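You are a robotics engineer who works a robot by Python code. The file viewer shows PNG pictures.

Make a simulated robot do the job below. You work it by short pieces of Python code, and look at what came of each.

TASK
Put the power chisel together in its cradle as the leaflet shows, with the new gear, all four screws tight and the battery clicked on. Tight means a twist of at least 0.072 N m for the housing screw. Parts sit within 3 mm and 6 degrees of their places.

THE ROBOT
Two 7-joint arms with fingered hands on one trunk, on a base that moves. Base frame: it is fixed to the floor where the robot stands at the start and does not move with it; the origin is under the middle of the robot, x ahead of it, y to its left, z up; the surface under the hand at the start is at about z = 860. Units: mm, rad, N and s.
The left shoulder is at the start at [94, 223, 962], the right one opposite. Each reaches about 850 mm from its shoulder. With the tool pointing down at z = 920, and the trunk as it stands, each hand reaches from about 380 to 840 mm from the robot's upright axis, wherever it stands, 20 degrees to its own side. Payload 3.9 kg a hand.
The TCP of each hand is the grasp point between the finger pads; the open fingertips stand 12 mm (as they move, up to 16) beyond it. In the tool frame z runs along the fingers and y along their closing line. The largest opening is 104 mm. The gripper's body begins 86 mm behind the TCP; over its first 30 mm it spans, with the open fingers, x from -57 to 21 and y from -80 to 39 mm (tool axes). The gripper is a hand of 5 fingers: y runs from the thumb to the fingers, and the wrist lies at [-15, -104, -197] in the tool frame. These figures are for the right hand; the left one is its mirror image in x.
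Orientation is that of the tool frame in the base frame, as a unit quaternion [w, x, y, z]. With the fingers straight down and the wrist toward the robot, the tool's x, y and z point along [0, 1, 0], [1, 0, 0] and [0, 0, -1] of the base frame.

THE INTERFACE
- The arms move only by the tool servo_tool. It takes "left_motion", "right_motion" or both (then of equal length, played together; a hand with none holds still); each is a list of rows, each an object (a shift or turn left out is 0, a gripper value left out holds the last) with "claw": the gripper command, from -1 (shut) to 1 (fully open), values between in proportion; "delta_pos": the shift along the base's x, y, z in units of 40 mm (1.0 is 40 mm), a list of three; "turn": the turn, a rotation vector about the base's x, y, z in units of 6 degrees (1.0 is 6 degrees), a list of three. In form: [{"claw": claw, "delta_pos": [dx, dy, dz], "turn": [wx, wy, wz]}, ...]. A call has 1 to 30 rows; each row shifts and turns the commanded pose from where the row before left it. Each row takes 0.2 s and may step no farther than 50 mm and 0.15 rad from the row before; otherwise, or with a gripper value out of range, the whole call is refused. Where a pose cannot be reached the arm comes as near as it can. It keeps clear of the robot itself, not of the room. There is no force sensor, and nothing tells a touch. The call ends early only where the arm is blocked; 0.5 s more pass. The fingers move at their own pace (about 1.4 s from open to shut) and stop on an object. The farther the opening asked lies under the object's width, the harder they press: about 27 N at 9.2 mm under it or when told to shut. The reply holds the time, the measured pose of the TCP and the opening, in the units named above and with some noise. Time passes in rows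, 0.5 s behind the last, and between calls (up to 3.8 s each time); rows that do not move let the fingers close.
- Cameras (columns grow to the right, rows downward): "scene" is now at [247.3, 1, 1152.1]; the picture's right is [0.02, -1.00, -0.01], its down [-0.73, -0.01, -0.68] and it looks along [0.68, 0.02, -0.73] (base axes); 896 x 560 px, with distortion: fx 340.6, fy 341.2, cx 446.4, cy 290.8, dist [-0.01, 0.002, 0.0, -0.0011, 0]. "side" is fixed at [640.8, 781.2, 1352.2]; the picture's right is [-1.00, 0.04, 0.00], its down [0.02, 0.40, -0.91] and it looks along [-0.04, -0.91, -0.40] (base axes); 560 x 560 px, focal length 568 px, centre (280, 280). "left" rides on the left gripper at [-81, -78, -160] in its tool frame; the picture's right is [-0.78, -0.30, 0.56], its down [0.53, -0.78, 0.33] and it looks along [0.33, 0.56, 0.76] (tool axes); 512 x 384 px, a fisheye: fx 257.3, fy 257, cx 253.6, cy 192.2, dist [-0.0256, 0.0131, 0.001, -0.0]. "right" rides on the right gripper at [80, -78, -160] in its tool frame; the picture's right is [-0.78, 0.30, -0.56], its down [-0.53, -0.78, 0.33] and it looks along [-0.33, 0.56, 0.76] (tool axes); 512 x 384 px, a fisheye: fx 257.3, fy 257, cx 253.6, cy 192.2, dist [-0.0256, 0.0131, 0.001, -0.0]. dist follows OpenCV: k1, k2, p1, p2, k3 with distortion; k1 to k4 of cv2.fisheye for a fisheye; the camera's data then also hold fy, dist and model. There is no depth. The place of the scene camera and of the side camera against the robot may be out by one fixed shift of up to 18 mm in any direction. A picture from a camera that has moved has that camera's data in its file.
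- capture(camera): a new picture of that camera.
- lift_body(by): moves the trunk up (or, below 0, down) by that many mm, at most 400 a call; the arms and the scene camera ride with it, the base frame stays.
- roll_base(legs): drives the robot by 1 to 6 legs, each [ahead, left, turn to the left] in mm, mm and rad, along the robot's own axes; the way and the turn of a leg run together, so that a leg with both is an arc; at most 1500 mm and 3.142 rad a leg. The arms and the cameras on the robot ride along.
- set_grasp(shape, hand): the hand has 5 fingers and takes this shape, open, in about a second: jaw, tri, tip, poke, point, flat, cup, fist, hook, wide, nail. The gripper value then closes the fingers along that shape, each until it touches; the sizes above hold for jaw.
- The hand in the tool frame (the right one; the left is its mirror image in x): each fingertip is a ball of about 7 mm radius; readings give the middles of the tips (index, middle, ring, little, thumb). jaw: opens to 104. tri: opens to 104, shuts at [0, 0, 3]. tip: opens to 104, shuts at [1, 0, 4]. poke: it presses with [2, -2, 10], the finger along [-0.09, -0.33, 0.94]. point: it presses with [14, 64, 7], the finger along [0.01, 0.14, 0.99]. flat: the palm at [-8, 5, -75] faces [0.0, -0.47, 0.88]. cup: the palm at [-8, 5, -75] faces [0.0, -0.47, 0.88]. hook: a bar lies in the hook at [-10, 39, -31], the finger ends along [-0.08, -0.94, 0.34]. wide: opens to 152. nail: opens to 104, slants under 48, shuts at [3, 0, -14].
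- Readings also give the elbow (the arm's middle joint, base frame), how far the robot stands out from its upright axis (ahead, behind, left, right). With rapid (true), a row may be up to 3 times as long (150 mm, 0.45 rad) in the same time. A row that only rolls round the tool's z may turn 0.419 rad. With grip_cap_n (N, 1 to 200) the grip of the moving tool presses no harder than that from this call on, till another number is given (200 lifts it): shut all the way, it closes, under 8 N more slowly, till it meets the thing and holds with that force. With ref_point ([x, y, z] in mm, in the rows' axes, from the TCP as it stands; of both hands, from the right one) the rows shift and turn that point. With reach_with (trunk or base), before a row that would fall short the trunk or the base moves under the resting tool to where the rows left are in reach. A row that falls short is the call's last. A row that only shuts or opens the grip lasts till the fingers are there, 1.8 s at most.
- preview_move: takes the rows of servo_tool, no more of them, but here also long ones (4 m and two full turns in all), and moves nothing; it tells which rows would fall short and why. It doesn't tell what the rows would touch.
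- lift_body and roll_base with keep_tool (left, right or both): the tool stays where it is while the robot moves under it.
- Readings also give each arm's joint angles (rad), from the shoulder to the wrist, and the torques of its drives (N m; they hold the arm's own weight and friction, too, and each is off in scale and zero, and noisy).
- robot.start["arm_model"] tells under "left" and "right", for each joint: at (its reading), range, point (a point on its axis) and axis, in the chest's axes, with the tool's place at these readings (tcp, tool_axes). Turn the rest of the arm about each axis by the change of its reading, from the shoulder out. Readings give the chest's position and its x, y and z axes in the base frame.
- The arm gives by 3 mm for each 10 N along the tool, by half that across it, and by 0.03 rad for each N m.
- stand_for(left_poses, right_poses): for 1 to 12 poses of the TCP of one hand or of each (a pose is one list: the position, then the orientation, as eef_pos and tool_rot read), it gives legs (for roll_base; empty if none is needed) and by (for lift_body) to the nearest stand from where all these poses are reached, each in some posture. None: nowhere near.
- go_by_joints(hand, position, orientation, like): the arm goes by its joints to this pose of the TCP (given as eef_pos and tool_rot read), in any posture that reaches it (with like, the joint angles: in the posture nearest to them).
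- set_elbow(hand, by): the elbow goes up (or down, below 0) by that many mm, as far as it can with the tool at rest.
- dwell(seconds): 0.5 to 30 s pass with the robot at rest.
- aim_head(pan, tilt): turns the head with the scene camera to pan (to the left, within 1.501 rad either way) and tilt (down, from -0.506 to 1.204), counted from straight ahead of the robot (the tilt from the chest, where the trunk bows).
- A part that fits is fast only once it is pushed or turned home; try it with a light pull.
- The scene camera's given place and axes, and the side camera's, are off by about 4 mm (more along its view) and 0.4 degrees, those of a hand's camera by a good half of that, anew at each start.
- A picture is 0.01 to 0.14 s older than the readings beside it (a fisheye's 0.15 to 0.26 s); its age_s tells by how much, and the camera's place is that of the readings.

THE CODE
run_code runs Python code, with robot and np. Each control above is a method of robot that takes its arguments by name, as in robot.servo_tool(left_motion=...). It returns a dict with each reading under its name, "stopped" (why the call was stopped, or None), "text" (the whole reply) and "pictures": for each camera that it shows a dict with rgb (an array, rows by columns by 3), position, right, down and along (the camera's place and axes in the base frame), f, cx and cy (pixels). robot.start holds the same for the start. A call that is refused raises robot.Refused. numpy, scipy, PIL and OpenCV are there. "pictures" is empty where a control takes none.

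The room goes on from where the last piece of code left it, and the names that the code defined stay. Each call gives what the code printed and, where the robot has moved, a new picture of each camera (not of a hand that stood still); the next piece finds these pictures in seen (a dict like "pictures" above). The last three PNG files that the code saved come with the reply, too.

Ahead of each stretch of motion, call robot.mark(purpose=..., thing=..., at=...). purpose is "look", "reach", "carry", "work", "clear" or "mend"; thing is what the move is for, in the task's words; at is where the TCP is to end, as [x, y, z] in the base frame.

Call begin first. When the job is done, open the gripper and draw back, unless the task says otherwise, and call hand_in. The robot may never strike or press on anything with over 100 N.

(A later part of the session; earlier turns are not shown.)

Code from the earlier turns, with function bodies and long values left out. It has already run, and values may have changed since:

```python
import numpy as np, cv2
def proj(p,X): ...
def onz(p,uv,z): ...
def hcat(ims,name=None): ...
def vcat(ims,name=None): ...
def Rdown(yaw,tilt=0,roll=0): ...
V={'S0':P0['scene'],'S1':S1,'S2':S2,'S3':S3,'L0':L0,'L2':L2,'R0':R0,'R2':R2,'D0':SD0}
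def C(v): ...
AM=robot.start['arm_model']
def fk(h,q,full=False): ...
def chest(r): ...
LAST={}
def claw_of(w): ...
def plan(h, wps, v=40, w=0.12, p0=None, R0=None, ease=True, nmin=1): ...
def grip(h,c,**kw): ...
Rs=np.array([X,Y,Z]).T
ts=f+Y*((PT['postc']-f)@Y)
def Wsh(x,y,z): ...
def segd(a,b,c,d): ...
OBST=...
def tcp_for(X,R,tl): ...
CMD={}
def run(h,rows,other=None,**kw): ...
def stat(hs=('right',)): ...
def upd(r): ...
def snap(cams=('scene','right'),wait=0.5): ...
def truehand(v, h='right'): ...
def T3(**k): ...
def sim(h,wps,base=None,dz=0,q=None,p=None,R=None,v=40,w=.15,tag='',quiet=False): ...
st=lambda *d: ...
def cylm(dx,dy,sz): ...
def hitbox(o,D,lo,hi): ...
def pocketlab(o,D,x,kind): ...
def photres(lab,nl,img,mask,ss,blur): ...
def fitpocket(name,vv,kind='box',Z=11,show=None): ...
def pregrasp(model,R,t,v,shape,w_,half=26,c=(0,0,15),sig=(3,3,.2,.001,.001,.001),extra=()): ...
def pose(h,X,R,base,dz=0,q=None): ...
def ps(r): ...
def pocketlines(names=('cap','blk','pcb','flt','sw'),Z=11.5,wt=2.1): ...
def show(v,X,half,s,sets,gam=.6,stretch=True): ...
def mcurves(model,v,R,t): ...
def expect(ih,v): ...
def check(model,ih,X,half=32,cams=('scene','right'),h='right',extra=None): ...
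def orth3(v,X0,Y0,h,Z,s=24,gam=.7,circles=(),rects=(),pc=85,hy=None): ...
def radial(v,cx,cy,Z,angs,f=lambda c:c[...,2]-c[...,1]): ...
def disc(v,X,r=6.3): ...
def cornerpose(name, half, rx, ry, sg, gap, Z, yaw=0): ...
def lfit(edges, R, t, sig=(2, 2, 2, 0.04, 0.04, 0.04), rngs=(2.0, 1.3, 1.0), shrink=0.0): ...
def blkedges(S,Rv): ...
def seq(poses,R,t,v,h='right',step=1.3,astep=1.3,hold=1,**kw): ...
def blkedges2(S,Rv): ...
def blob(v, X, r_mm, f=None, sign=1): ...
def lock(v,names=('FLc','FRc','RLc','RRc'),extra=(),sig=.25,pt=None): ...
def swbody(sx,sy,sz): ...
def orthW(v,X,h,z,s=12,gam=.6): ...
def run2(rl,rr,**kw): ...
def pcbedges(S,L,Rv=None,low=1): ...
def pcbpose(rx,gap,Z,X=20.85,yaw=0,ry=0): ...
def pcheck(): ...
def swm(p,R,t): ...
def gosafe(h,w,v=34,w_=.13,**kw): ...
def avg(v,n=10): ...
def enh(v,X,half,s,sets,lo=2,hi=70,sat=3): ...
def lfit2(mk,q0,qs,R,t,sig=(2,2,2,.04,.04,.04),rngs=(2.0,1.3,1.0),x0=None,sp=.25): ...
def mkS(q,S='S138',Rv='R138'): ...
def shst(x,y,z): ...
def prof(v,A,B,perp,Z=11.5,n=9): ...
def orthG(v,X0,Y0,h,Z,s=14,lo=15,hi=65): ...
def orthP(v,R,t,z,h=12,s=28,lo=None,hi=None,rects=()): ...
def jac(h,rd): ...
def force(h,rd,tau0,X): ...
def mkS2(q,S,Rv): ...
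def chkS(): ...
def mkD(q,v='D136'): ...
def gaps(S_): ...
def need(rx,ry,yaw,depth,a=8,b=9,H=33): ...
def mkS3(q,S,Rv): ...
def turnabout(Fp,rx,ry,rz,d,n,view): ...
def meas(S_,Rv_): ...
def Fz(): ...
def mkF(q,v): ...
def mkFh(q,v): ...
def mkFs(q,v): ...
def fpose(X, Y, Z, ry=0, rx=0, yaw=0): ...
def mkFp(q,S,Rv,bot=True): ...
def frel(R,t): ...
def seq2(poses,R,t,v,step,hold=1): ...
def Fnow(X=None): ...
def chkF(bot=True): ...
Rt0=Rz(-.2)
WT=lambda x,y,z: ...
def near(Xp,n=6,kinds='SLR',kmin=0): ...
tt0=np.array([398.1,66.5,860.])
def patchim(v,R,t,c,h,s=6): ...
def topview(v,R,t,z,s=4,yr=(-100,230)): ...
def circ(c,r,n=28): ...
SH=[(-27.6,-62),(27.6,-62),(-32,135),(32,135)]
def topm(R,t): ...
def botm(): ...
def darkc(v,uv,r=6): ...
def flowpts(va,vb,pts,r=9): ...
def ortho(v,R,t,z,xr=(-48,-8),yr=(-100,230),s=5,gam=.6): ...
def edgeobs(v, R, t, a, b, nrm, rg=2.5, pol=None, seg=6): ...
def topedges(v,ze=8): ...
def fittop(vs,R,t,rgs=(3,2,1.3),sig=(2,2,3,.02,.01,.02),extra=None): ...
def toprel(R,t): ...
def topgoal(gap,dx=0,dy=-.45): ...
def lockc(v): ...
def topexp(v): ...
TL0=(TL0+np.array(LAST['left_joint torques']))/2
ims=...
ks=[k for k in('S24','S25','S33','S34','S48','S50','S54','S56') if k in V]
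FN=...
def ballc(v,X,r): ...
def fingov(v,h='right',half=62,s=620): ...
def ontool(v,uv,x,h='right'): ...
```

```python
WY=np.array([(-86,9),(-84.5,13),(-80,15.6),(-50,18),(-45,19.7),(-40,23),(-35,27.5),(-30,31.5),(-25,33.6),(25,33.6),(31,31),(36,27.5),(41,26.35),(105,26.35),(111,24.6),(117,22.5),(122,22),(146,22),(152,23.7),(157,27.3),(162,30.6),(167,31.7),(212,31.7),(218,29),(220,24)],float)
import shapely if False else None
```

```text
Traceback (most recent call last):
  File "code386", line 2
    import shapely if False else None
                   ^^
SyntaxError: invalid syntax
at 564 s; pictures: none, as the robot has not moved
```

```python
from scipy import ndimage as ndi
WY=np.array([(-86,9),(-84.5,13),(-80,15.6),(-50,18),(-45,19.7),(-40,23),(-35,27.5),(-30,31.5),(-25,33.6),(25,33.6),(31,31),(36,27.5),(41,26.35),(105,26.35),(111,24.6),(117,22.5),(122,22),(146,22),(152,23.7),(157,27.3),(162,30.6),(167,31.7),(212,31.7),(218,29),(220,24)],float)
gx=np.arange(-130,130.01,.25); gy=np.arange(-200,330.01,.25); GX,GY=np.meshgrid(gx,gy,indexing='ij')
ins=(np.abs(GX)<=np.interp(GY,WY[:,0],WY[:,1]))&(GY>=-86)&(GY<=220); SD2=(ndi.distance_transform_edt(~ins)-ndi.distance_transform_edt(ins))*.25
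def sbox(Pp,c,h):
    q=np.abs(Pp-np.array(c))-np.array(h); return np.linalg.norm(np.maximum(q,0),axis=1)+np.minimum(q.max(1),0)
def sdshell(Pp):
    d=ndi.map_coordinates(SD2,[(Pp[:,0]+130)*4,(Pp[:,1]+200)*4],order=1,mode='nearest'); a=d+5; b=Pp[:,2]-47.3+5
    s=np.hypot(np.maximum(a,0),np.maximum(b,0))+np.minimum(np.maximum(a,b),0)-5
    for c,h in(((0,122.7,50),(5,6,5.5)),((25,192,50),(1.5,23,3.5)),((-25,192,50),(1.5,23,3.5)),((-.5,-98,25.7),(8,10,7)),((-32.5,71.8,12),(5.5,5.5,12)),((37,191.5,12),(5.5,5.5,12))): s=np.minimum(s,sbox(Pp,c,h))
    for x,y in SH: s=np.minimum(s,sbox(Pp,(x,y,11),(7,7,10.8)))
    return np.minimum(s,Pp[:,2])
def nailpts(op,h):
    e=(op-15)/2; ch=[[((3.5,14.7+e,-13.7),6.5),((4.5,31+e,-18.5),6.5),((5,48+e*.8,-38),7.5),((6,35,-82),9)],[((2.7,-16.5-e,-14.7),7.3),((3,-39-e,-22),9.5),((0,-48-e*.5,-60),11)],
      [((-10,30,-72),8),((-10,24,-29.5),7),((-9,-4,-37),6.5),((-9,-3,-56),6.5)],[((-26,28,-75),8),((-26,22,-35),7),((-25,-5,-43),6.5)],[((-42,22,-80),8),((-40,16,-45),6.5),((-37,-6,-50),6)]]
    Pp=[];Rr=[];nm=[]
    for n,c in zip('itmrl',ch):
        for j,((a,ra),(b,rb)) in enumerate(zip(c[:-1],c[1:])):
            for s in np.linspace(0,1,7): Pp.append(np.array(a)*(1-s)+np.array(b)*s); Rr.append(ra*(1-s)+rb*s); nm.append(n+'%.1f'%(j+s))
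    return np.array(Pp)*[1 if h=='right' else -1,1,1],np.array(Rr),nm
def nailclear(h,hole,yaw,roll,zn,ops=(4,13),tilt=0):
    R=Rdown(yaw,tilt,roll); ne=np.array([3 if h=='right' else -3,-.5,-6.5]); P=np.array([hole[0],hole[1],zn])-R@ne; best=(99,'')
    for op in ops:
        Pp,Rr,nm=nailpts(op,h); d=sdshell(P+Pp@R.T)-Rr; k=d.argmin()
        if d[k]<best[0]: best=(round(float(d[k]),1),nm[k])
    return best
for h in('left','right'):
  for hole in SH:
    for y0 in(-90,90):
      out=[]
      for rl in(0,15,25,35):
        c=[(nailclear(h,hole,y0+dy,s*rl,31.5),y0+dy,s*rl) for dy in range(-45,46,3) for s in(1,-1)]; out.append(max(c))
      print(h,hole,out)
```

```text
left (-27.6, -62) [((-0.9, 't0.8'), -69, 0), ((1.6, 'i0.3'), -69, 15), ((3.0, 't0.8'), -72, 25), ((4.9, 't0.7'), -72, 35)]
left (-27.6, -62) [((-2.2, 't0.5'), 108, 0), ((0.8, 't0.5'), 108, -15), ((2.7, 't0.5'), 108, -25), ((4.1, 't0.2'), 108, -35)]
left (27.6, -62) [((-2.7, 't1.0'), -108, 0), ((0.9, 't0.8'), -108, -15), ((2.5, 'i0.3'), -108, -25), ((3.9, 'i0.3'), -108, -35)]
left (27.6, -62) [((-1.4, 't0.5'), 75, 0), ((1.6, 't0.5'), 75, 15), ((3.3, 't0.2'), 75, 25), ((4.7, 't0.2'), 75, 35)]
left (-32, 135) [((-3.9, 'i1.0'), -81, 0), ((-1.0, 'i1.0'), -81, 15), ((0.8, 'i1.0'), -81, 25), ((2.5, 't0.7'), -84, 35)]
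left (-32, 135) [((-5.5, 'i1.0'), 93, 0), ((-2.6, 'i1.0'), 93, -15), ((-0.6, 'i1.0'), 93, -25), ((1.3, 't1.0'), 96, -35)]
left (32, 135) [((-5.3, 'i1.0'), -96, 0), ((-2.2, 'i1.0'), -96, -15), ((-0.2, 'i1.0'), -96, -25), ((1.7, 'i1.0'), -96, -35)]
left (32, 135) [((-4.3, 'i1.0'), 90, 0), ((-1.2, 't0.7'), 87, 15), ((0.9, 't0.7'), 87, 25), ((2.8, 't0.7'), 87, 35)]
right (-27.6, -62) [((-2.7, 't1.0'), -72, 0), ((0.9, 't0.8'), -72, 15), ((2.5, 'i0.3'), -72, 25), ((3.9, 'i0.3'), -72, 35)]
right (-27.6, -62) [((-1.4, 't0.5'), 105, 0), ((1.6, 't0.5'), 105, -15), ((3.3, 't0.2'), 105, -25), ((4.7, 't0.2'), 105, -35)]
right (27.6, -62) [((-0.9, 't0.8'), -111, 0), ((1.6, 'i0.3'), -111, -15), ((3.0, 't0.8'), -108, -25), ((4.9, 't0.7'), -108, -35)]
right (27.6, -62) [((-2.2, 't0.5'), 72, 0), ((0.8, 't0.5'), 72, 15), ((2.7, 't0.5'), 72, 25), ((4.1, 't0.2'), 72, 35)]
right (-32, 135) [((-5.3, 'i1.0'), -84, 0), ((-2.2, 'i1.0'), -84, 15), ((-0.2, 'i1.0'), -84, 25), ((1.7, 'i1.0'), -84, 35)]
right (-32, 135) [((-4.3, 'i1.0'), 90, 0), ((-1.2, 't0.7'), 93, -15), ((0.9, 't0.7'), 93, -25), ((2.8, 't0.7'), 93, -35)]
right (32, 135) [((-3.9, 'i1.0'), -99, 0), ((-1.0, 'i1.0'), -99, -15), ((0.8, 'i1.0'), -99, -25), ((2.5, 't0.7'), -96, -35)]
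right (32, 135) [((-5.5, 'i1.0'), 87, 0), ((-2.6, 'i1.0'), 87, 15), ((-0.6, 'i1.0'), 87, 25), ((1.3, 't1.0'), 84, 35)]
at 564 s; pictures: none, as the robot has not moved
```

```python
SCR=[np.array(x) for x in((772.6,-49.6,889.3),(771.3,-77.5,889.3),(769.9,-105.3,889.3),(767.6,-132.9,889.3))]
NE=np.array([-3,-.5,-6.5]); qL=np.array(LAST['left_joint angles'])
print(np.array(AM['left']['range']).T)
HP={'NN':(SH[0],-70,20),'NF':(SH[1],-109,-20),'RN':(SH[2],-83,23),'RF':(SH[3],-97,-23)}
for base,dz in(((-8,-273),0),((-8,-273),-60),((20,-300),-60),((-30,-320),0)):
    print('base',base,dz)
    for i,(yw,rl) in enumerate(((-40,15),(-40,15),(-30,-15),(-30,-15))):
        R=Rdown(yw,0,rl); r=pose('left',tcp_for(SCR[i]-[0,0,5.5],R,NE),R,base,dz=dz,q=qL); print(' scr',i,'e %.3f m %.2f j%d'%(r['e'],r['m'],r['j']),np.round(r['cl'][0]),r['cl'][1:],r['q'].round(2))
    for k,(hl,yw,rl) in HP.items():
        R=Rdown(yw,0,rl); r=pose('left',tcp_for(Wsh(hl[0],hl[1],31.5),R,NE),R,base,dz=dz,q=qL); print(' ',k,'e %.3f m %.2f j%d'%(r['e'],r['m'],r['j']),np.round(r['cl'][0]),r['cl'][1:],r['q'].round(2),r['el'].round())
```

```text
[[-1.15 -0.4  -2.57  0.03 -2.86 -2.01 -3.  ]
 [ 2.97  2.57  2.57  2.51  2.86  2.01  3.  ]]
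base (-8, -273) 0
 scr 0 e 0.000 m 0.77 j4 38.0 ('ydrv', 'fore') [ 2.    0.46 -1.45  0.8   1.55 -1.09 -0.44]
 scr 1 e 0.000 m 0.79 j4 56.0 ('ydrv', 'fore') [ 2.    0.43 -1.46  0.83  1.52 -1.09 -0.37]
 scr 2 e 0.011 m 0.09 j4 74.0 ('ydrv', 'fore') [ 2.    0.15 -1.27  0.13  1.8  -1.29 -0.49]
 scr 3 e 0.000 m 0.14 j4 57.0 ('leafL', 'cam') [ 1.99  0.13 -1.27  0.17  1.78 -1.27 -0.42]
  NN e 0.000 m 0.40 j4 160.0 ('ydrv', 'upper') [ 2.24  0.18 -1.42  2.11  1.32 -1.3   0.72] [ 390.  -13. 1089.]
  NF e 0.000 m 0.42 j6 101.0 ('leafL', 'fore') [ 1.87  0.05 -1.19  1.25  2.1  -1.58 -0.47] [416. -55. 977.]
  RN e 0.000 m 0.06 j4 188.0 ('rdrv', 'upper') [ 2.11  0.97 -1.26  2.45  1.64 -1.16  0.03] [ 283.  206. 1022.]
  RF e 0.000 m 0.38 j6 82.0 ('leafL', 'little') [ 1.82  0.63 -1.16  1.6   2.24 -1.63 -0.43] [364. 125. 963.]
base (-8, -273) -60
 scr 0 e 0.000 m 0.62 j4 48.0 ('ydrv', 'fore') [ 2.09  0.39 -1.4   0.66  1.56 -1.2  -0.51]
 scr 1 e 0.000 m 0.65 j4 66.0 ('ydrv', 'fore') [ 2.09  0.36 -1.41  0.69  1.54 -1.19 -0.44]
 scr 2 e 0.065 m 0.00 j4 85.0 ('leafL', 'cam') [ 2.11  0.09 -1.29  0.03  1.82 -1.39 -0.51]
 scr 3 e 0.041 m 0.00 j4 57.0 ('leafL', 'cam') [ 2.11  0.03 -1.26  0.03  1.79 -1.37 -0.49]
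  NN e 0.000 m 0.51 j4 163.0 ('ydrv', 'upper') [ 2.3   0.18 -1.3   2.01  1.46 -1.37  0.61] [ 380.  -13. 1051.]
  NF e 0.000 m 0.33 j6 99.0 ('leafL', 'fore') [ 1.97  0.01 -1.11  1.15  2.14 -1.67 -0.44] [413. -70. 950.]
  RN e 0.000 m 0.18 j4 171.0 ('block', 'upper') [ 2.17  0.91 -1.11  2.33  1.8  -1.29 -0.01] [292. 194. 980.]
  RF e 0.000 m 0.28 j6 76.0 ('block', 'fore') [ 1.91  0.58 -1.08  1.52  2.28 -1.73 -0.36] [372. 111. 930.]
base (20, -300) -60
 scr 0 e 0.000 m 0.79 j6 36.0 ('ydrv', 'fore') [ 2.09  0.55 -1.41  0.9   1.56 -1.21 -0.43]
 scr 1 e 0.000 m 0.80 j6 53.0 ('ydrv', 'fore') [ 2.09  0.52 -1.42  0.93  1.53 -1.21 -0.36]
 scr 2 e 0.000 m 0.41 j4 57.0 ('ydrv', 'fore') [ 2.06  0.34 -1.27  0.45  1.78 -1.38 -0.31]
 scr 3 e 0.000 m 0.50 j4 57.0 ('leafL', 'cam') [ 2.04  0.34 -1.27  0.54  1.76 -1.35 -0.22]
  NN e 0.000 m 0.38 j4 151.0 ('ydrv', 'upper') [ 2.32  0.24 -1.25  2.13  1.5  -1.41  0.69] [ 403.  -20. 1055.]
  NF e 0.000 m 0.37 j6 88.0 ('leafL', 'fore') [ 1.94  0.11 -1.1   1.36  2.17 -1.64 -0.34] [442. -61. 942.]
  RN e 0.000 m 0.10 j4 170.0 ('block', 'upper') [ 2.17  1.02 -1.04  2.41  1.9  -1.31 -0.02] [291. 191. 973.]
  RF e 0.000 m 0.29 j6 68.0 ('block', 'fore') [ 1.9   0.69 -1.06  1.65  2.33 -1.72 -0.33] [380. 114. 925.]
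base (-30, -320) 0
 scr 0 e 0.000 m 0.42 j4 71.0 ('ydrv', 'fore') [ 2.    0.37 -1.4   0.46  1.63 -1.12 -0.72]
 scr 1 e 0.000 m 0.51 j4 66.0 ('leafL', 'cam') [ 2.    0.37 -1.42  0.54  1.6  -1.1  -0.62]
 scr 2 e 0.111 m 0.54 j4 61.0 ('ydrv', 'fore') [ 1.96  0.43 -1.43  0.57  1.94 -1.19 -0.34]
 scr 3 e 0.123 m 0.01 j4 57.0 ('leafL', 'cam') [ 2.    0.14 -1.36  0.05  1.93 -1.32 -0.56]
  NN e 0.000 m 0.34 j4 176.0 ('ydrv', 'upper') [ 2.2   0.35 -1.41  2.17  1.34 -1.28  0.61] [ 361.   -5. 1075.]
  NF e 0.000 m 0.37 j6 104.0 ('leafB', 'fore') [ 1.87  0.16 -1.19  1.26  2.13 -1.64 -0.54] [392. -68. 976.]
  RN e 0.000 m 0.12 j4 191.0 ('leafL', 'little') [ 2.07  1.14 -1.26  2.39  1.74 -1.14 -0.23] [ 218.  190. 1005.]
  RF e 0.000 m 0.29 j6 82.0 ('leafL', 'little') [ 1.83  0.69 -1.17  1.51  2.26 -1.72 -0.55] [330.  95. 967.]
at 564 s; pictures: none, as the robot has not moved
```

```python
robot.mark(purpose='work',thing='top shell',at=[405.,-245.,914.])
run('left',[st(0,0,-1.5)]*2); print(force('left',LAST,TL0,Wsh(0,76,30))[0]); stat(['left'])
robot.mark(purpose='clear',thing='top shell',at=[420.,-225.,985.])
p,R=CMD['left'][0].copy(),CMD['left'][1].copy()
run('left',[dict(st(0,0,1.2),claw=claw_of(56)),dict(st(0,0,1.2),claw=claw_of(66)),st(0,0,1),st(0,0,2)])
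gosafe('left',[(p+[0,0,45],R,None),(p+[25,25,80],Rdown(-8,0,0),None)],v=22)
upd(robot.set_grasp(shape='nail',hand='left')); stat(['left']); print(LAST['left_elbow'])
snap(('scene','left','side'))
```

```text
[-0.47  1.85  9.34]
left t 564.3 [ 405.06 -245.12  914.32] ypr [-0.68 -0.64 -3.45] open 37.7 q [ 2.29  0.49 -1.41  2.27  1.44 -1.69  1.79] m-c [ 0.13 -2.55  2.78]
rows 6 err [-0.15 -2.71  1.46] [-0.09 -0.07 -0.03] meas-cmd [-0.15 -2.71  1.46] [-0.09 -0.07 -0.03]
left t 568.3 [ 429.73 -220.01  993.26] ypr [-8.   -0.11 -0.06] open 91.5 q [ 2.37  0.56 -1.3   2.09  1.57 -1.71  1.4 ] m-c [-0.2  -2.44  1.72]
[336.0, 104.8, 1112.1]
views ['S186', 'L186', 'D186']
at 572 s; pictures: scene, left, side
```

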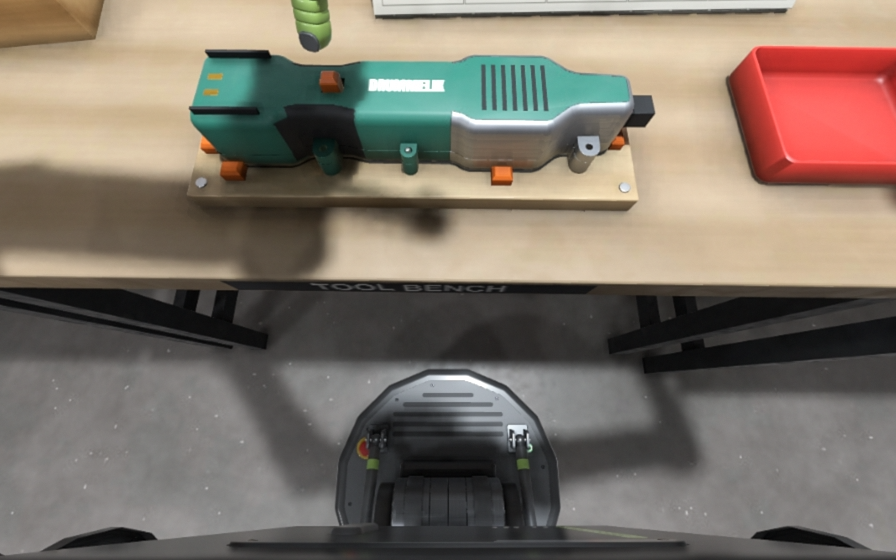

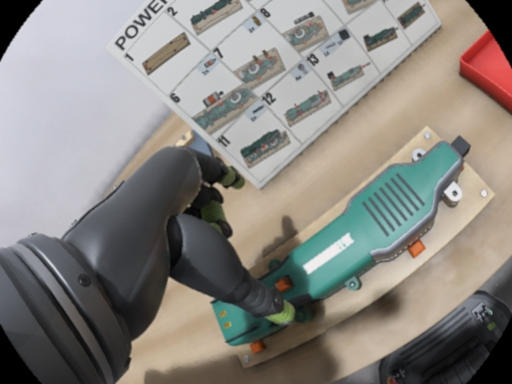

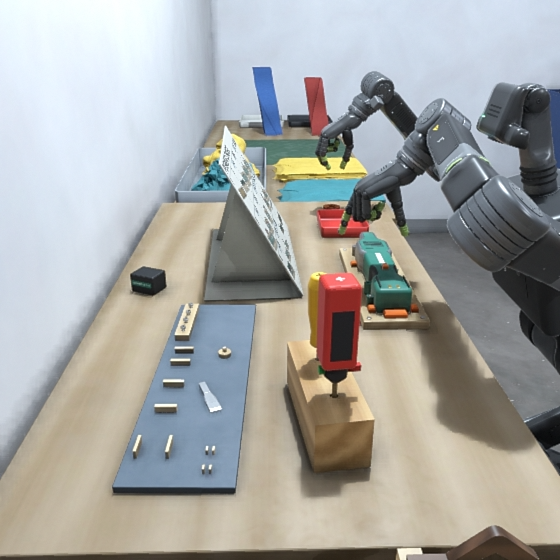

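```python
avg('S186',4); avg('L186',4)
Rk=Rdown(-40,0,15); pk=tcp_for(SCR[0]+[0,0,22],Rk,NE)
w1=[(np.array([520.,-105,985]),Rdown(-20,0,3),claw_of(60)),(np.array([680.,-45,965]),Rdown(-35,0,10),claw_of(25)),(pk,Rk,claw_of(18))]
sim('left',w1); print(pk,claw_of(18))
print(robot.preview_move(left_motion=plan('left',w1,40,.13,p0=CMD['left'][0],R0=CMD['left'][1]))['text'][:600])
```

```text
rows 11 ikerr 0.000 margin (0.34, 6, 0) {'ydrv': (42, 'fore', 9)} q [ 2.01  0.43 -1.34  0.73  1.49 -1.17 -0.48] elbow [ 390.   62. 1016.]
[775.93 -46.41 905.8 ] -0.6538461538461539
every row is in reach
left fingertips at the last pose, as now bent (base frame): [[820.0, -85.0, 903.0], [771.0, -49.0, 953.0], [776.0, -36.0, 965.0], [781.0, -29.0, 975.0], [730.0, -10.0, 903.0]]
at 578 s; pictures: scene, side
```

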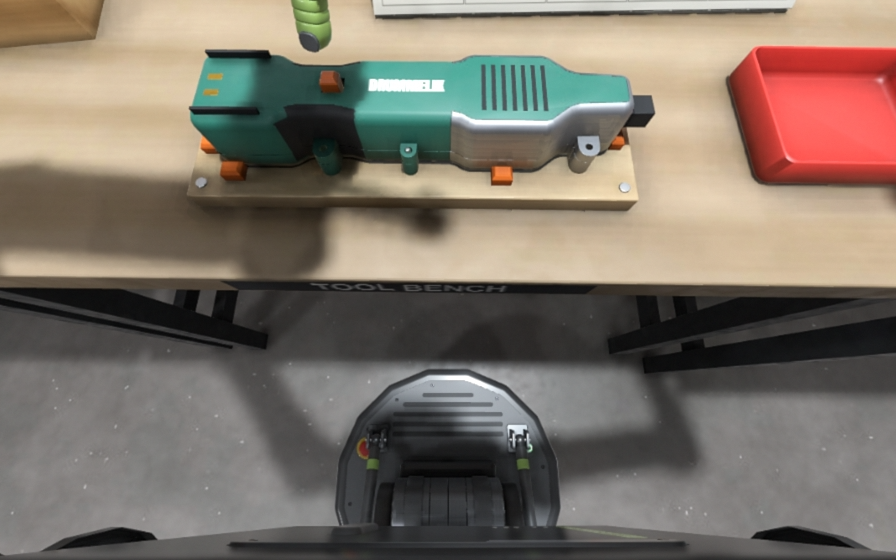

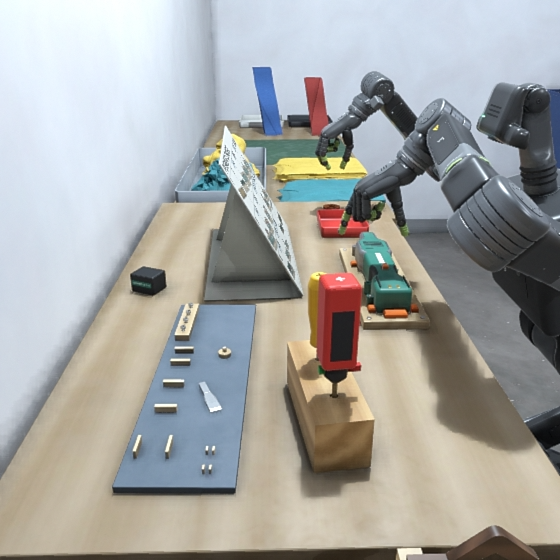

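```python
def armcl(h='left'):
    c,Rc_=chest(LAST); pts=fk(h,np.array(LAST[h+'_joint angles']),True)[2]@Rc_.T+c
    return sorted((round(segd(a1,b1,np.array(a,float),np.array(b,float))-r-ro),on,k) for on,(a,b,ro) in OBST.items() for k,(a1,b1,r) in dict(fore=(pts[3],pts[5],48),upper=(pts[1],pts[3],55)).items())[:2]
robot.mark(purpose='reach',thing='housing screw 1',at=[float(x) for x in pk-[0,0,27]])
upd(robot.aim_head(pan=0.1,tilt=0.68))
gosafe('left',w1[:2],v=40,grip_cap_n=5); print(armcl(),LAST['left_elbow']); snap(('left',),wait=0)
assert armcl()[0][0]>25
gosafe('left',w1[2:],v=30); print(armcl(),LAST['left_elbow']); stat(['left']); print(LAST['left_fingertips'])
snap(('scene','left','side'))
```

```text
rows 10 err [-1.75 -2.64  2.28] [-0.07  0.04  0.03] meas-cmd [-1.75 -2.64  2.28] [-0.07  0.04  0.03]
[(66, 'ydrv', 'fore'), (93, 'rdrv', 'fore')] [345.4, 137.3, 1033.9]
views ['L187']
rows 6 err [ 1.36 -4.7   1.54] [-0.02  0.23  0.21] meas-cmd [ 1.36 -4.7   1.54] [-0.02  0.23  0.21]
[(46, 'ydrv', 'fore'), (89, 'block', 'fore')] [389.5, 65.2, 1017.5]
left t 584.8 [777.29 -51.11 907.34] ypr [-39.79   0.17  14.84] open 18.0 q [ 2.03  0.43 -1.35  0.75  1.49 -1.19 -0.46] m-c [ 1.36 -4.7   1.54]
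[[-2.7, 17.5, -12.1], [9.5, -4.8, -47.0], [25.1, -7.6, -56.2], [35.7, -8.5, -61.9], [-3.5, -17.0, -15.0]]
views ['S188', 'L188', 'D188']
at 585 s; pictures: scene, left, side
```

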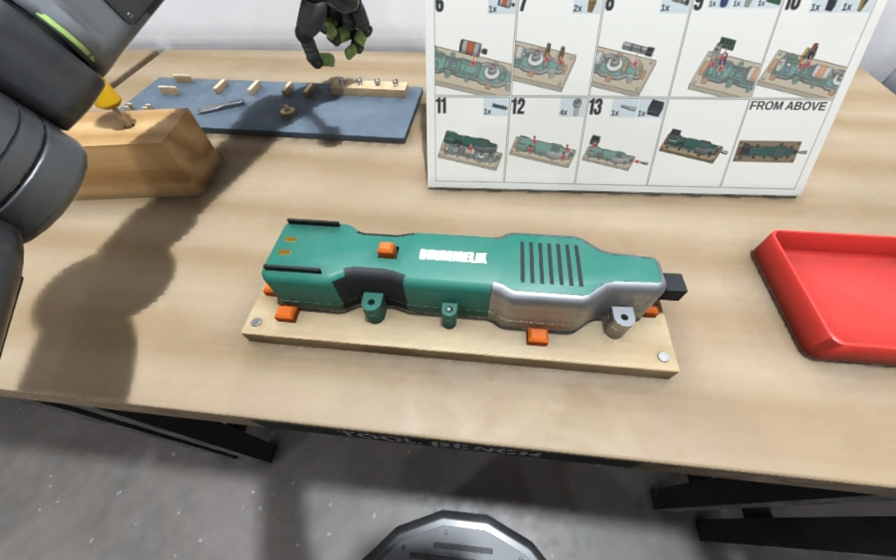

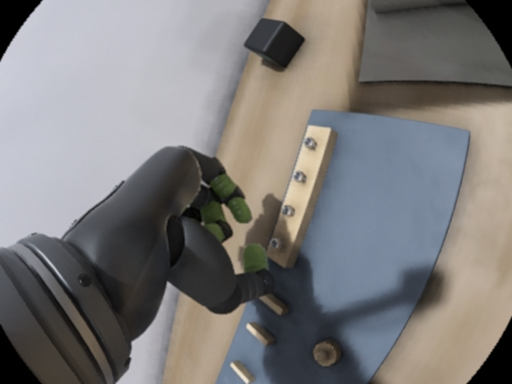

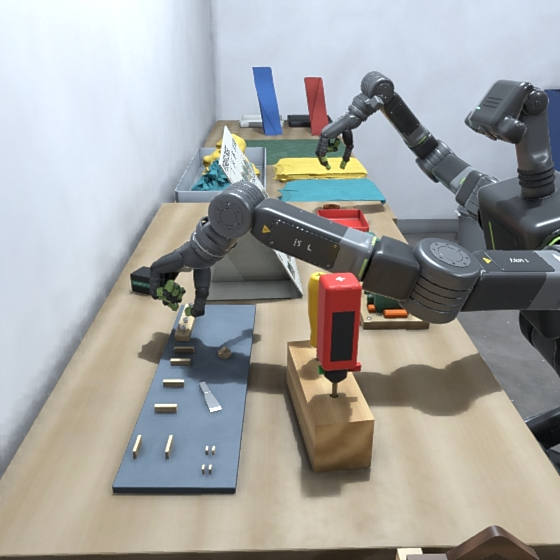

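```python
avg('L188',8); avg('S188',8)
def scrm(top,ax=(0,0,1),L=16,hh=3.1):
    ax=np.array(ax,float); a=np.cross(ax,[1,0,0.]); a/=np.linalg.norm(a); b=np.cross(ax,a); th=np.linspace(0,2*np.pi,24,endpoint=False); c=np.outer(np.cos(th),a)+np.outer(np.sin(th),b); top=np.array(top,float)
    return [top+4*c,top-hh*ax+4*c,top-(hh+L)*ax+2*c]
def tipsm(v,h='left'):
    P,R=truehand(v,h); T=np.array(V[v]['rd'][h+'_fingertips']); return [ballc(v,P+R@T[0],6.5),ballc(v,P+R@T[4],7.3)]
ims=[]
for v,hf,X in(('L187',55,[771,-85,889]),('L188',55,[771,-80,893]),('S188',55,[771,-80,893])):
    ims.append(show(v,X,hf,640,[((255,0,255),sum([scrm(s,L=4.9) for s in SCR],[])),((255,255,0),tipsm(v))],gam=.7))
hcat(ims,'a.png')
hcat([show(v,[773,-50,900],28,800,[((255,0,255),scrm(SCR[0],L=4.9)),((255,255,0),tipsm(v))],gam=.7) for v in('L188','S188')],'b.png')
```

```text
at 585 s; pictures: a.png, b.png
```

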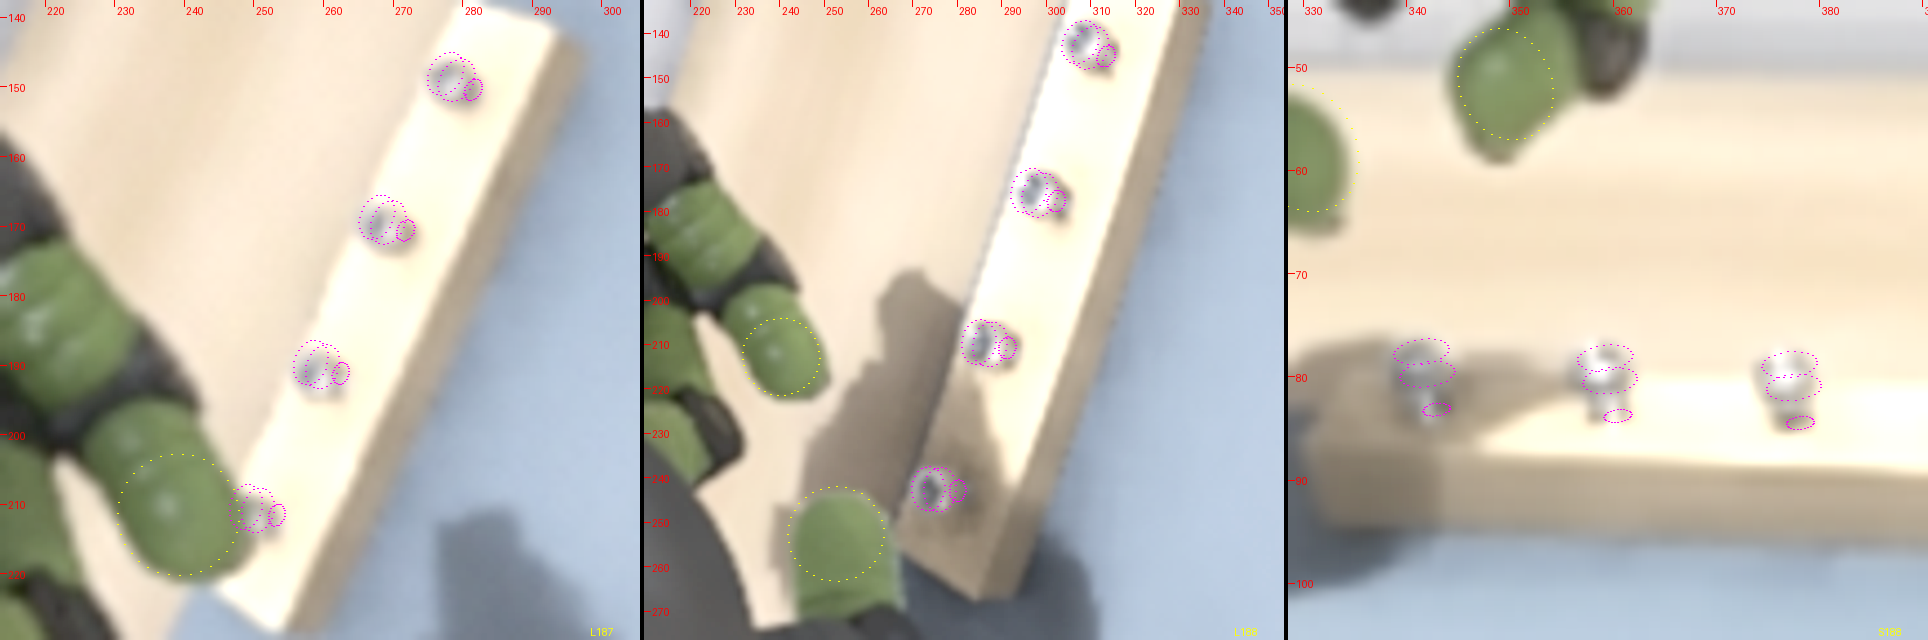

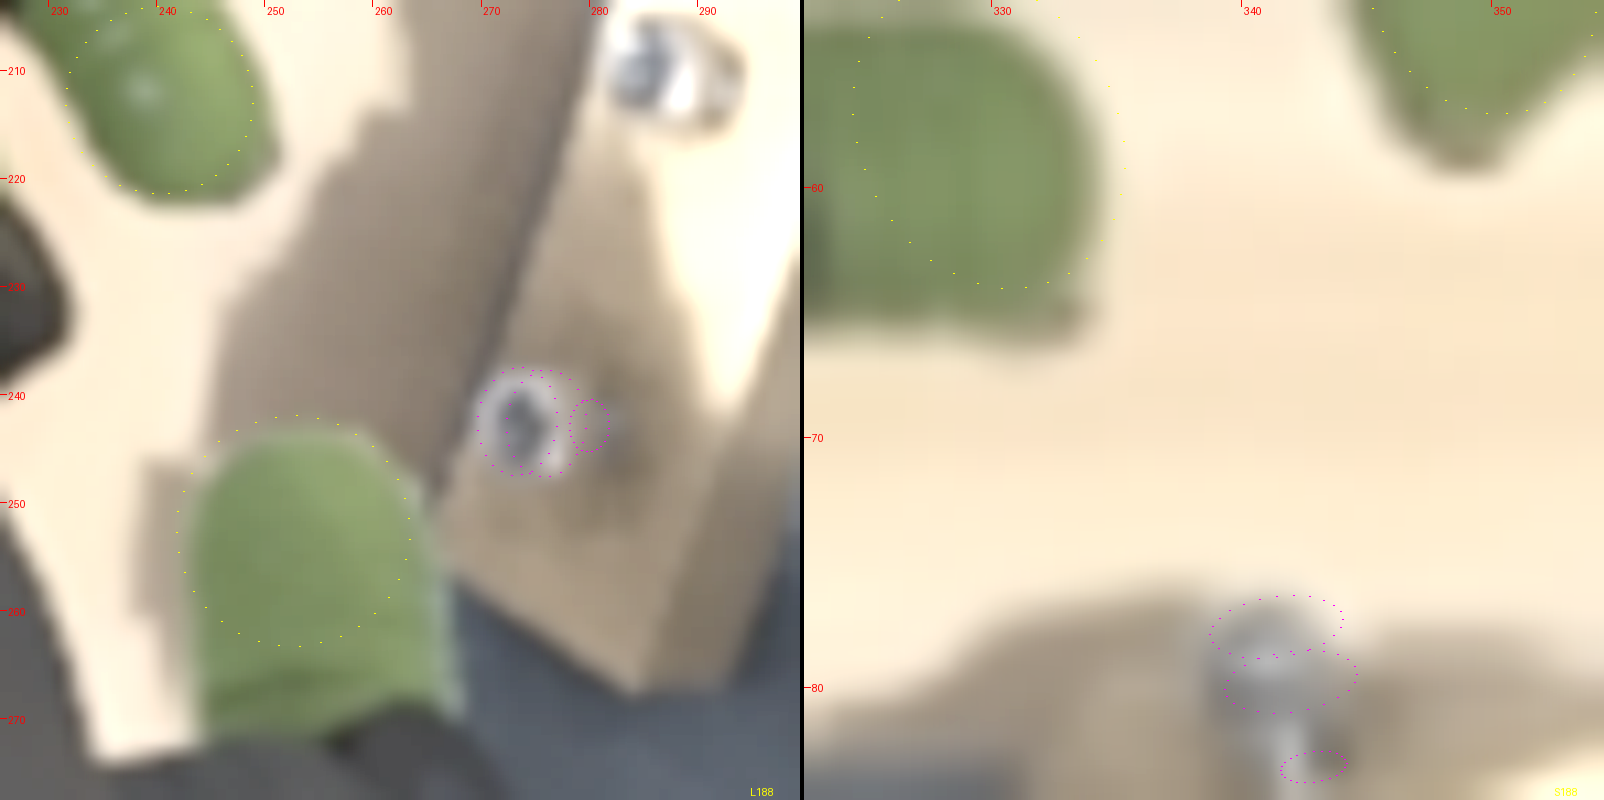

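```python
def t3(**k):
    X=T3(**k); return X[0] if isinstance(X,tuple) else X
P,R=V['L188']['left_P'],V['L188']['left_R']
ni=t3(L188=(249.5,220),S188=(349,59.3)); ci=t3(L188=(240.5,212.5),S188=(349.2,51.7)); ct=t3(L188=(253.5,253.5),S188=(329,59.3)); s0=t3(L188=(273.3,242.7),S188=(341,78.3))
for nm,X,uvs in(('ni',ni,((249.5,220),(349,59.3))),('ci',ci,((240.5,212.5),(349.2,51.7))),('ct',ct,((253.5,253.5),(329,59.3))),('s0',s0,((273.3,242.7),(341,78.3)))):
    print(nm,X,R.T@(X-P),[(proj(C(v),X)-uv).round(1) for v,uv in zip(('L188','S188'),uvs)])
print('thumb nail',ontool('S188',(333.7,66),-3.3,'left'),ontool('S188',(333.7,66),-2.3,'left'))
print('strip front top edge z', [t3(L188=a,S188=b) for a,b in(((284,267),(331.5,86.5)),)])
print('base of shank',t3(L188=(291.5,212.5),S188=(359.6,84.2)),'top',t3(L188=(285.2,209),S188=(358.9,78.4)))
```

```text
ni [786.2 -62.7 908.5] [-3.   14.44 -1.99] [array([-0.1, -0.6]), array([-0.3,  0.2])]
ci [785.8 -66.7 919. ] [ -3.51  16.67 -13.  ] [array([0.1, 0.3]), array([ 0.2, -0.1])]
ct [760.2 -44.1 919.1] [ -2.53 -17.47 -12.77] [array([0. , 0.8]), array([ 0.4, -0.1])]
s0 [773.5 -48.7 888. ] [-5.73 -4.24 18.54] [array([0. , 0.5]), array([ 0.2, -0.1])]
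thumb nail [ -3.3 -12.6  -1.7] [ -2.3 -12.   -1. ]
strip front top edge z [array([760.9, -34.1, 881.6])]
base of shank [770.7 -76.3 881. ] top [770.4 -77.7 889.6]
at 585 s; pictures: none, as the robot has not moved
```

```python
GP=np.array([-3.1,0,-11.])
tg=tcp_for([SCR[0][0],SCR[0][1],888.1],Rk,GP); d=tg-V['L188']['left_P']; print(tg,d)
TL0=np.array(LAST['left_joint torques']); p=CMD['left'][0].copy()
gosafe('left',[(p+[d[0],d[1],-12],Rk,None),(p+d,Rk,None)],v=7); stat(['left']); print(LAST['left_fingertips'],force('left',LAST,TL0,SCR[0])[0])
snap(('scene','left')); avg('L189',6); avg('S189',6)
hcat([show(v,[773,-50,890],24,800,[((255,0,255),scrm(SCR[0],L=4.9)),((255,255,0),tipsm(v))],gam=.7) for v in('L189','S189')],'b.png')
print(V['L189']['left_R'].T@(SCR[0]-V['L189']['left_P']))
```

```text
[776.35 -45.13 878.28] [ -0.92   5.72 -29.1 ]
rows 6 err [-0.98 -3.85  1.77] [0.09 0.17 0.22] meas-cmd [-0.98 -3.85  1.77] [0.09 0.17 0.22]
left t 587.0 [774.03 -44.55 878.46] ypr [-39.78   0.19  14.96] open 18.4 q [ 1.97  0.48 -1.35  0.83  1.46 -1.14 -0.43] m-c [-0.98 -3.85  1.77]
[[-3.0, 17.1, -13.9], [9.5, -4.8, -47.0], [25.1, -7.6, -56.2], [35.7, -8.5, -61.9], [-3.5, -17.0, -15.0]] [-0.4   0.    1.63]
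views ['S189', 'L189']
[ -2.75   2.57 -12.85]
at 588 s; pictures: scene, left, side, b.png
```

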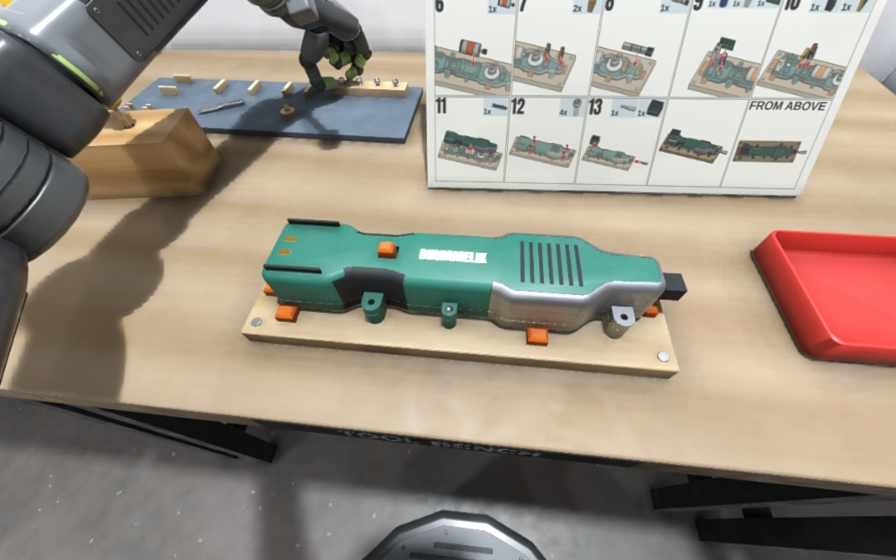

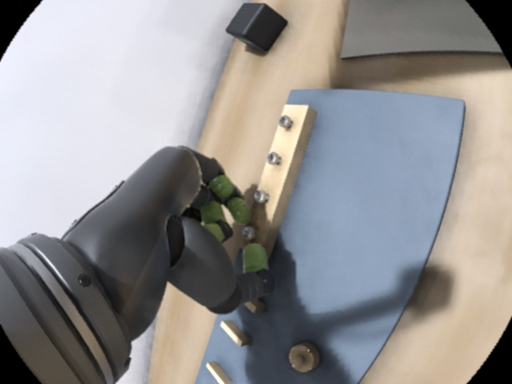

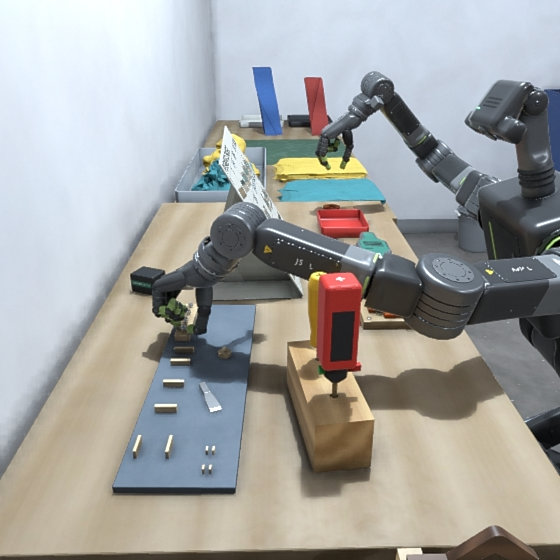

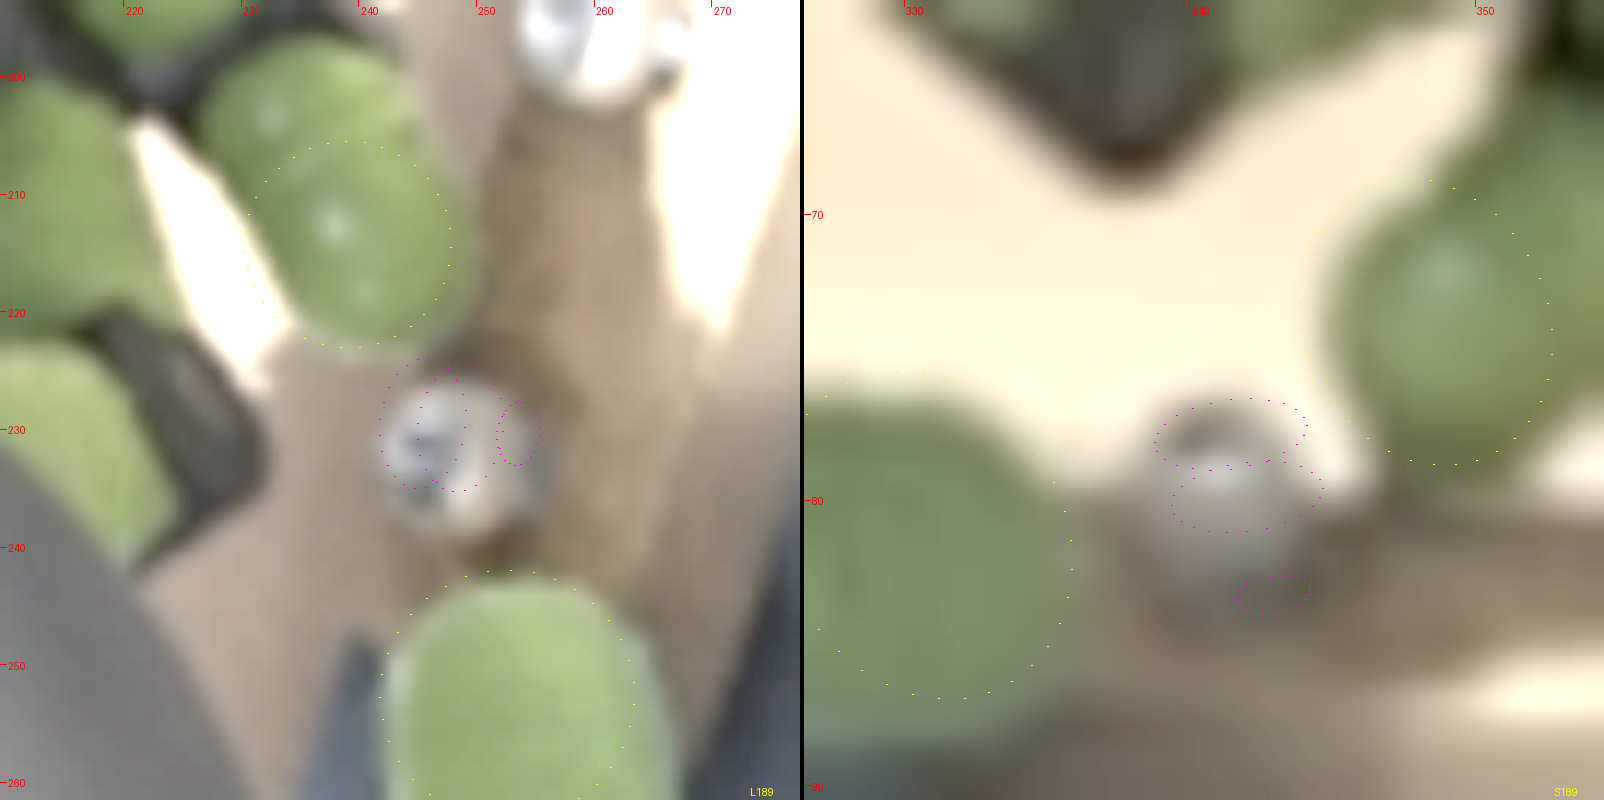

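```python
run('left',[dict(st(0,0,-.8),claw=-1)],grip_cap_n=5); grip('left',-1,grip_cap_n=5); stat(['left']); print(LAST['left_fingertips'])
snap(('scene','left'),wait=0); avg('L190',4); avg('S190',4)
robot.mark(purpose='carry',thing='housing screw 1',at=[372.,-382.,903.])
run('left',[st(0,0,3)]*2); stat(['left']); print(LAST['left_fingertips'])
snap(('scene','left')); avg('L191',4); avg('S191',4); stat(['left']); print(LAST['left_fingertips'])
vcat([hcat([show(v,V[v]['left_P']+V[v]['left_R']@GP,22,700,[((255,255,0),tipsm(v))],gam=.7) for v in vs],'x.png') for vs in(('L190','S190'),('L191','S191'))],'b.png')
```

```text
left t 589.6 [775.33 -45.59 877.19] ypr [-39.78   0.12  14.88] open 4.0 q [ 1.97  0.48 -1.35  0.83  1.46 -1.14 -0.43] m-c [ 0.33 -4.9   1.3 ]
[[-4.1, 7.3, -13.8], [8.1, -2.8, -55.5], [24.9, -5.3, -62.4], [37.2, -7.5, -67.9], [-2.8, -12.0, -16.6]]
views ['S190', 'L190']
left t 590.7 [774.78 -41.53 883.01] ypr [-39.73   0.21  15.05] open 3.2 q [ 1.98  0.47 -1.34  0.82  1.46 -1.15 -0.44] m-c [-0.22 -0.83  1.12]
[[-3.6, 6.4, -12.7], [8.3, -3.0, -55.1], [25.3, -5.5, -62.3], [35.9, -5.6, -67.2], [-2.9, -11.3, -14.6]]
views ['S191', 'L191']
left t 591.2 [774.86 -41.56 883.35] ypr [-39.75   0.17  15.04] open 3.9 q [ 1.98  0.47 -1.34  0.82  1.46 -1.15 -0.44] m-c [-0.15 -0.87  1.46]
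[[-3.6, 6.4, -12.7], [7.4, -2.9, -53.6], [25.3, -5.5, -62.3], [35.7, -5.6, -66.7], [-2.9, -11.3, -14.6]]
at 591 s; pictures: scene, left, side, x.png, b.png
```

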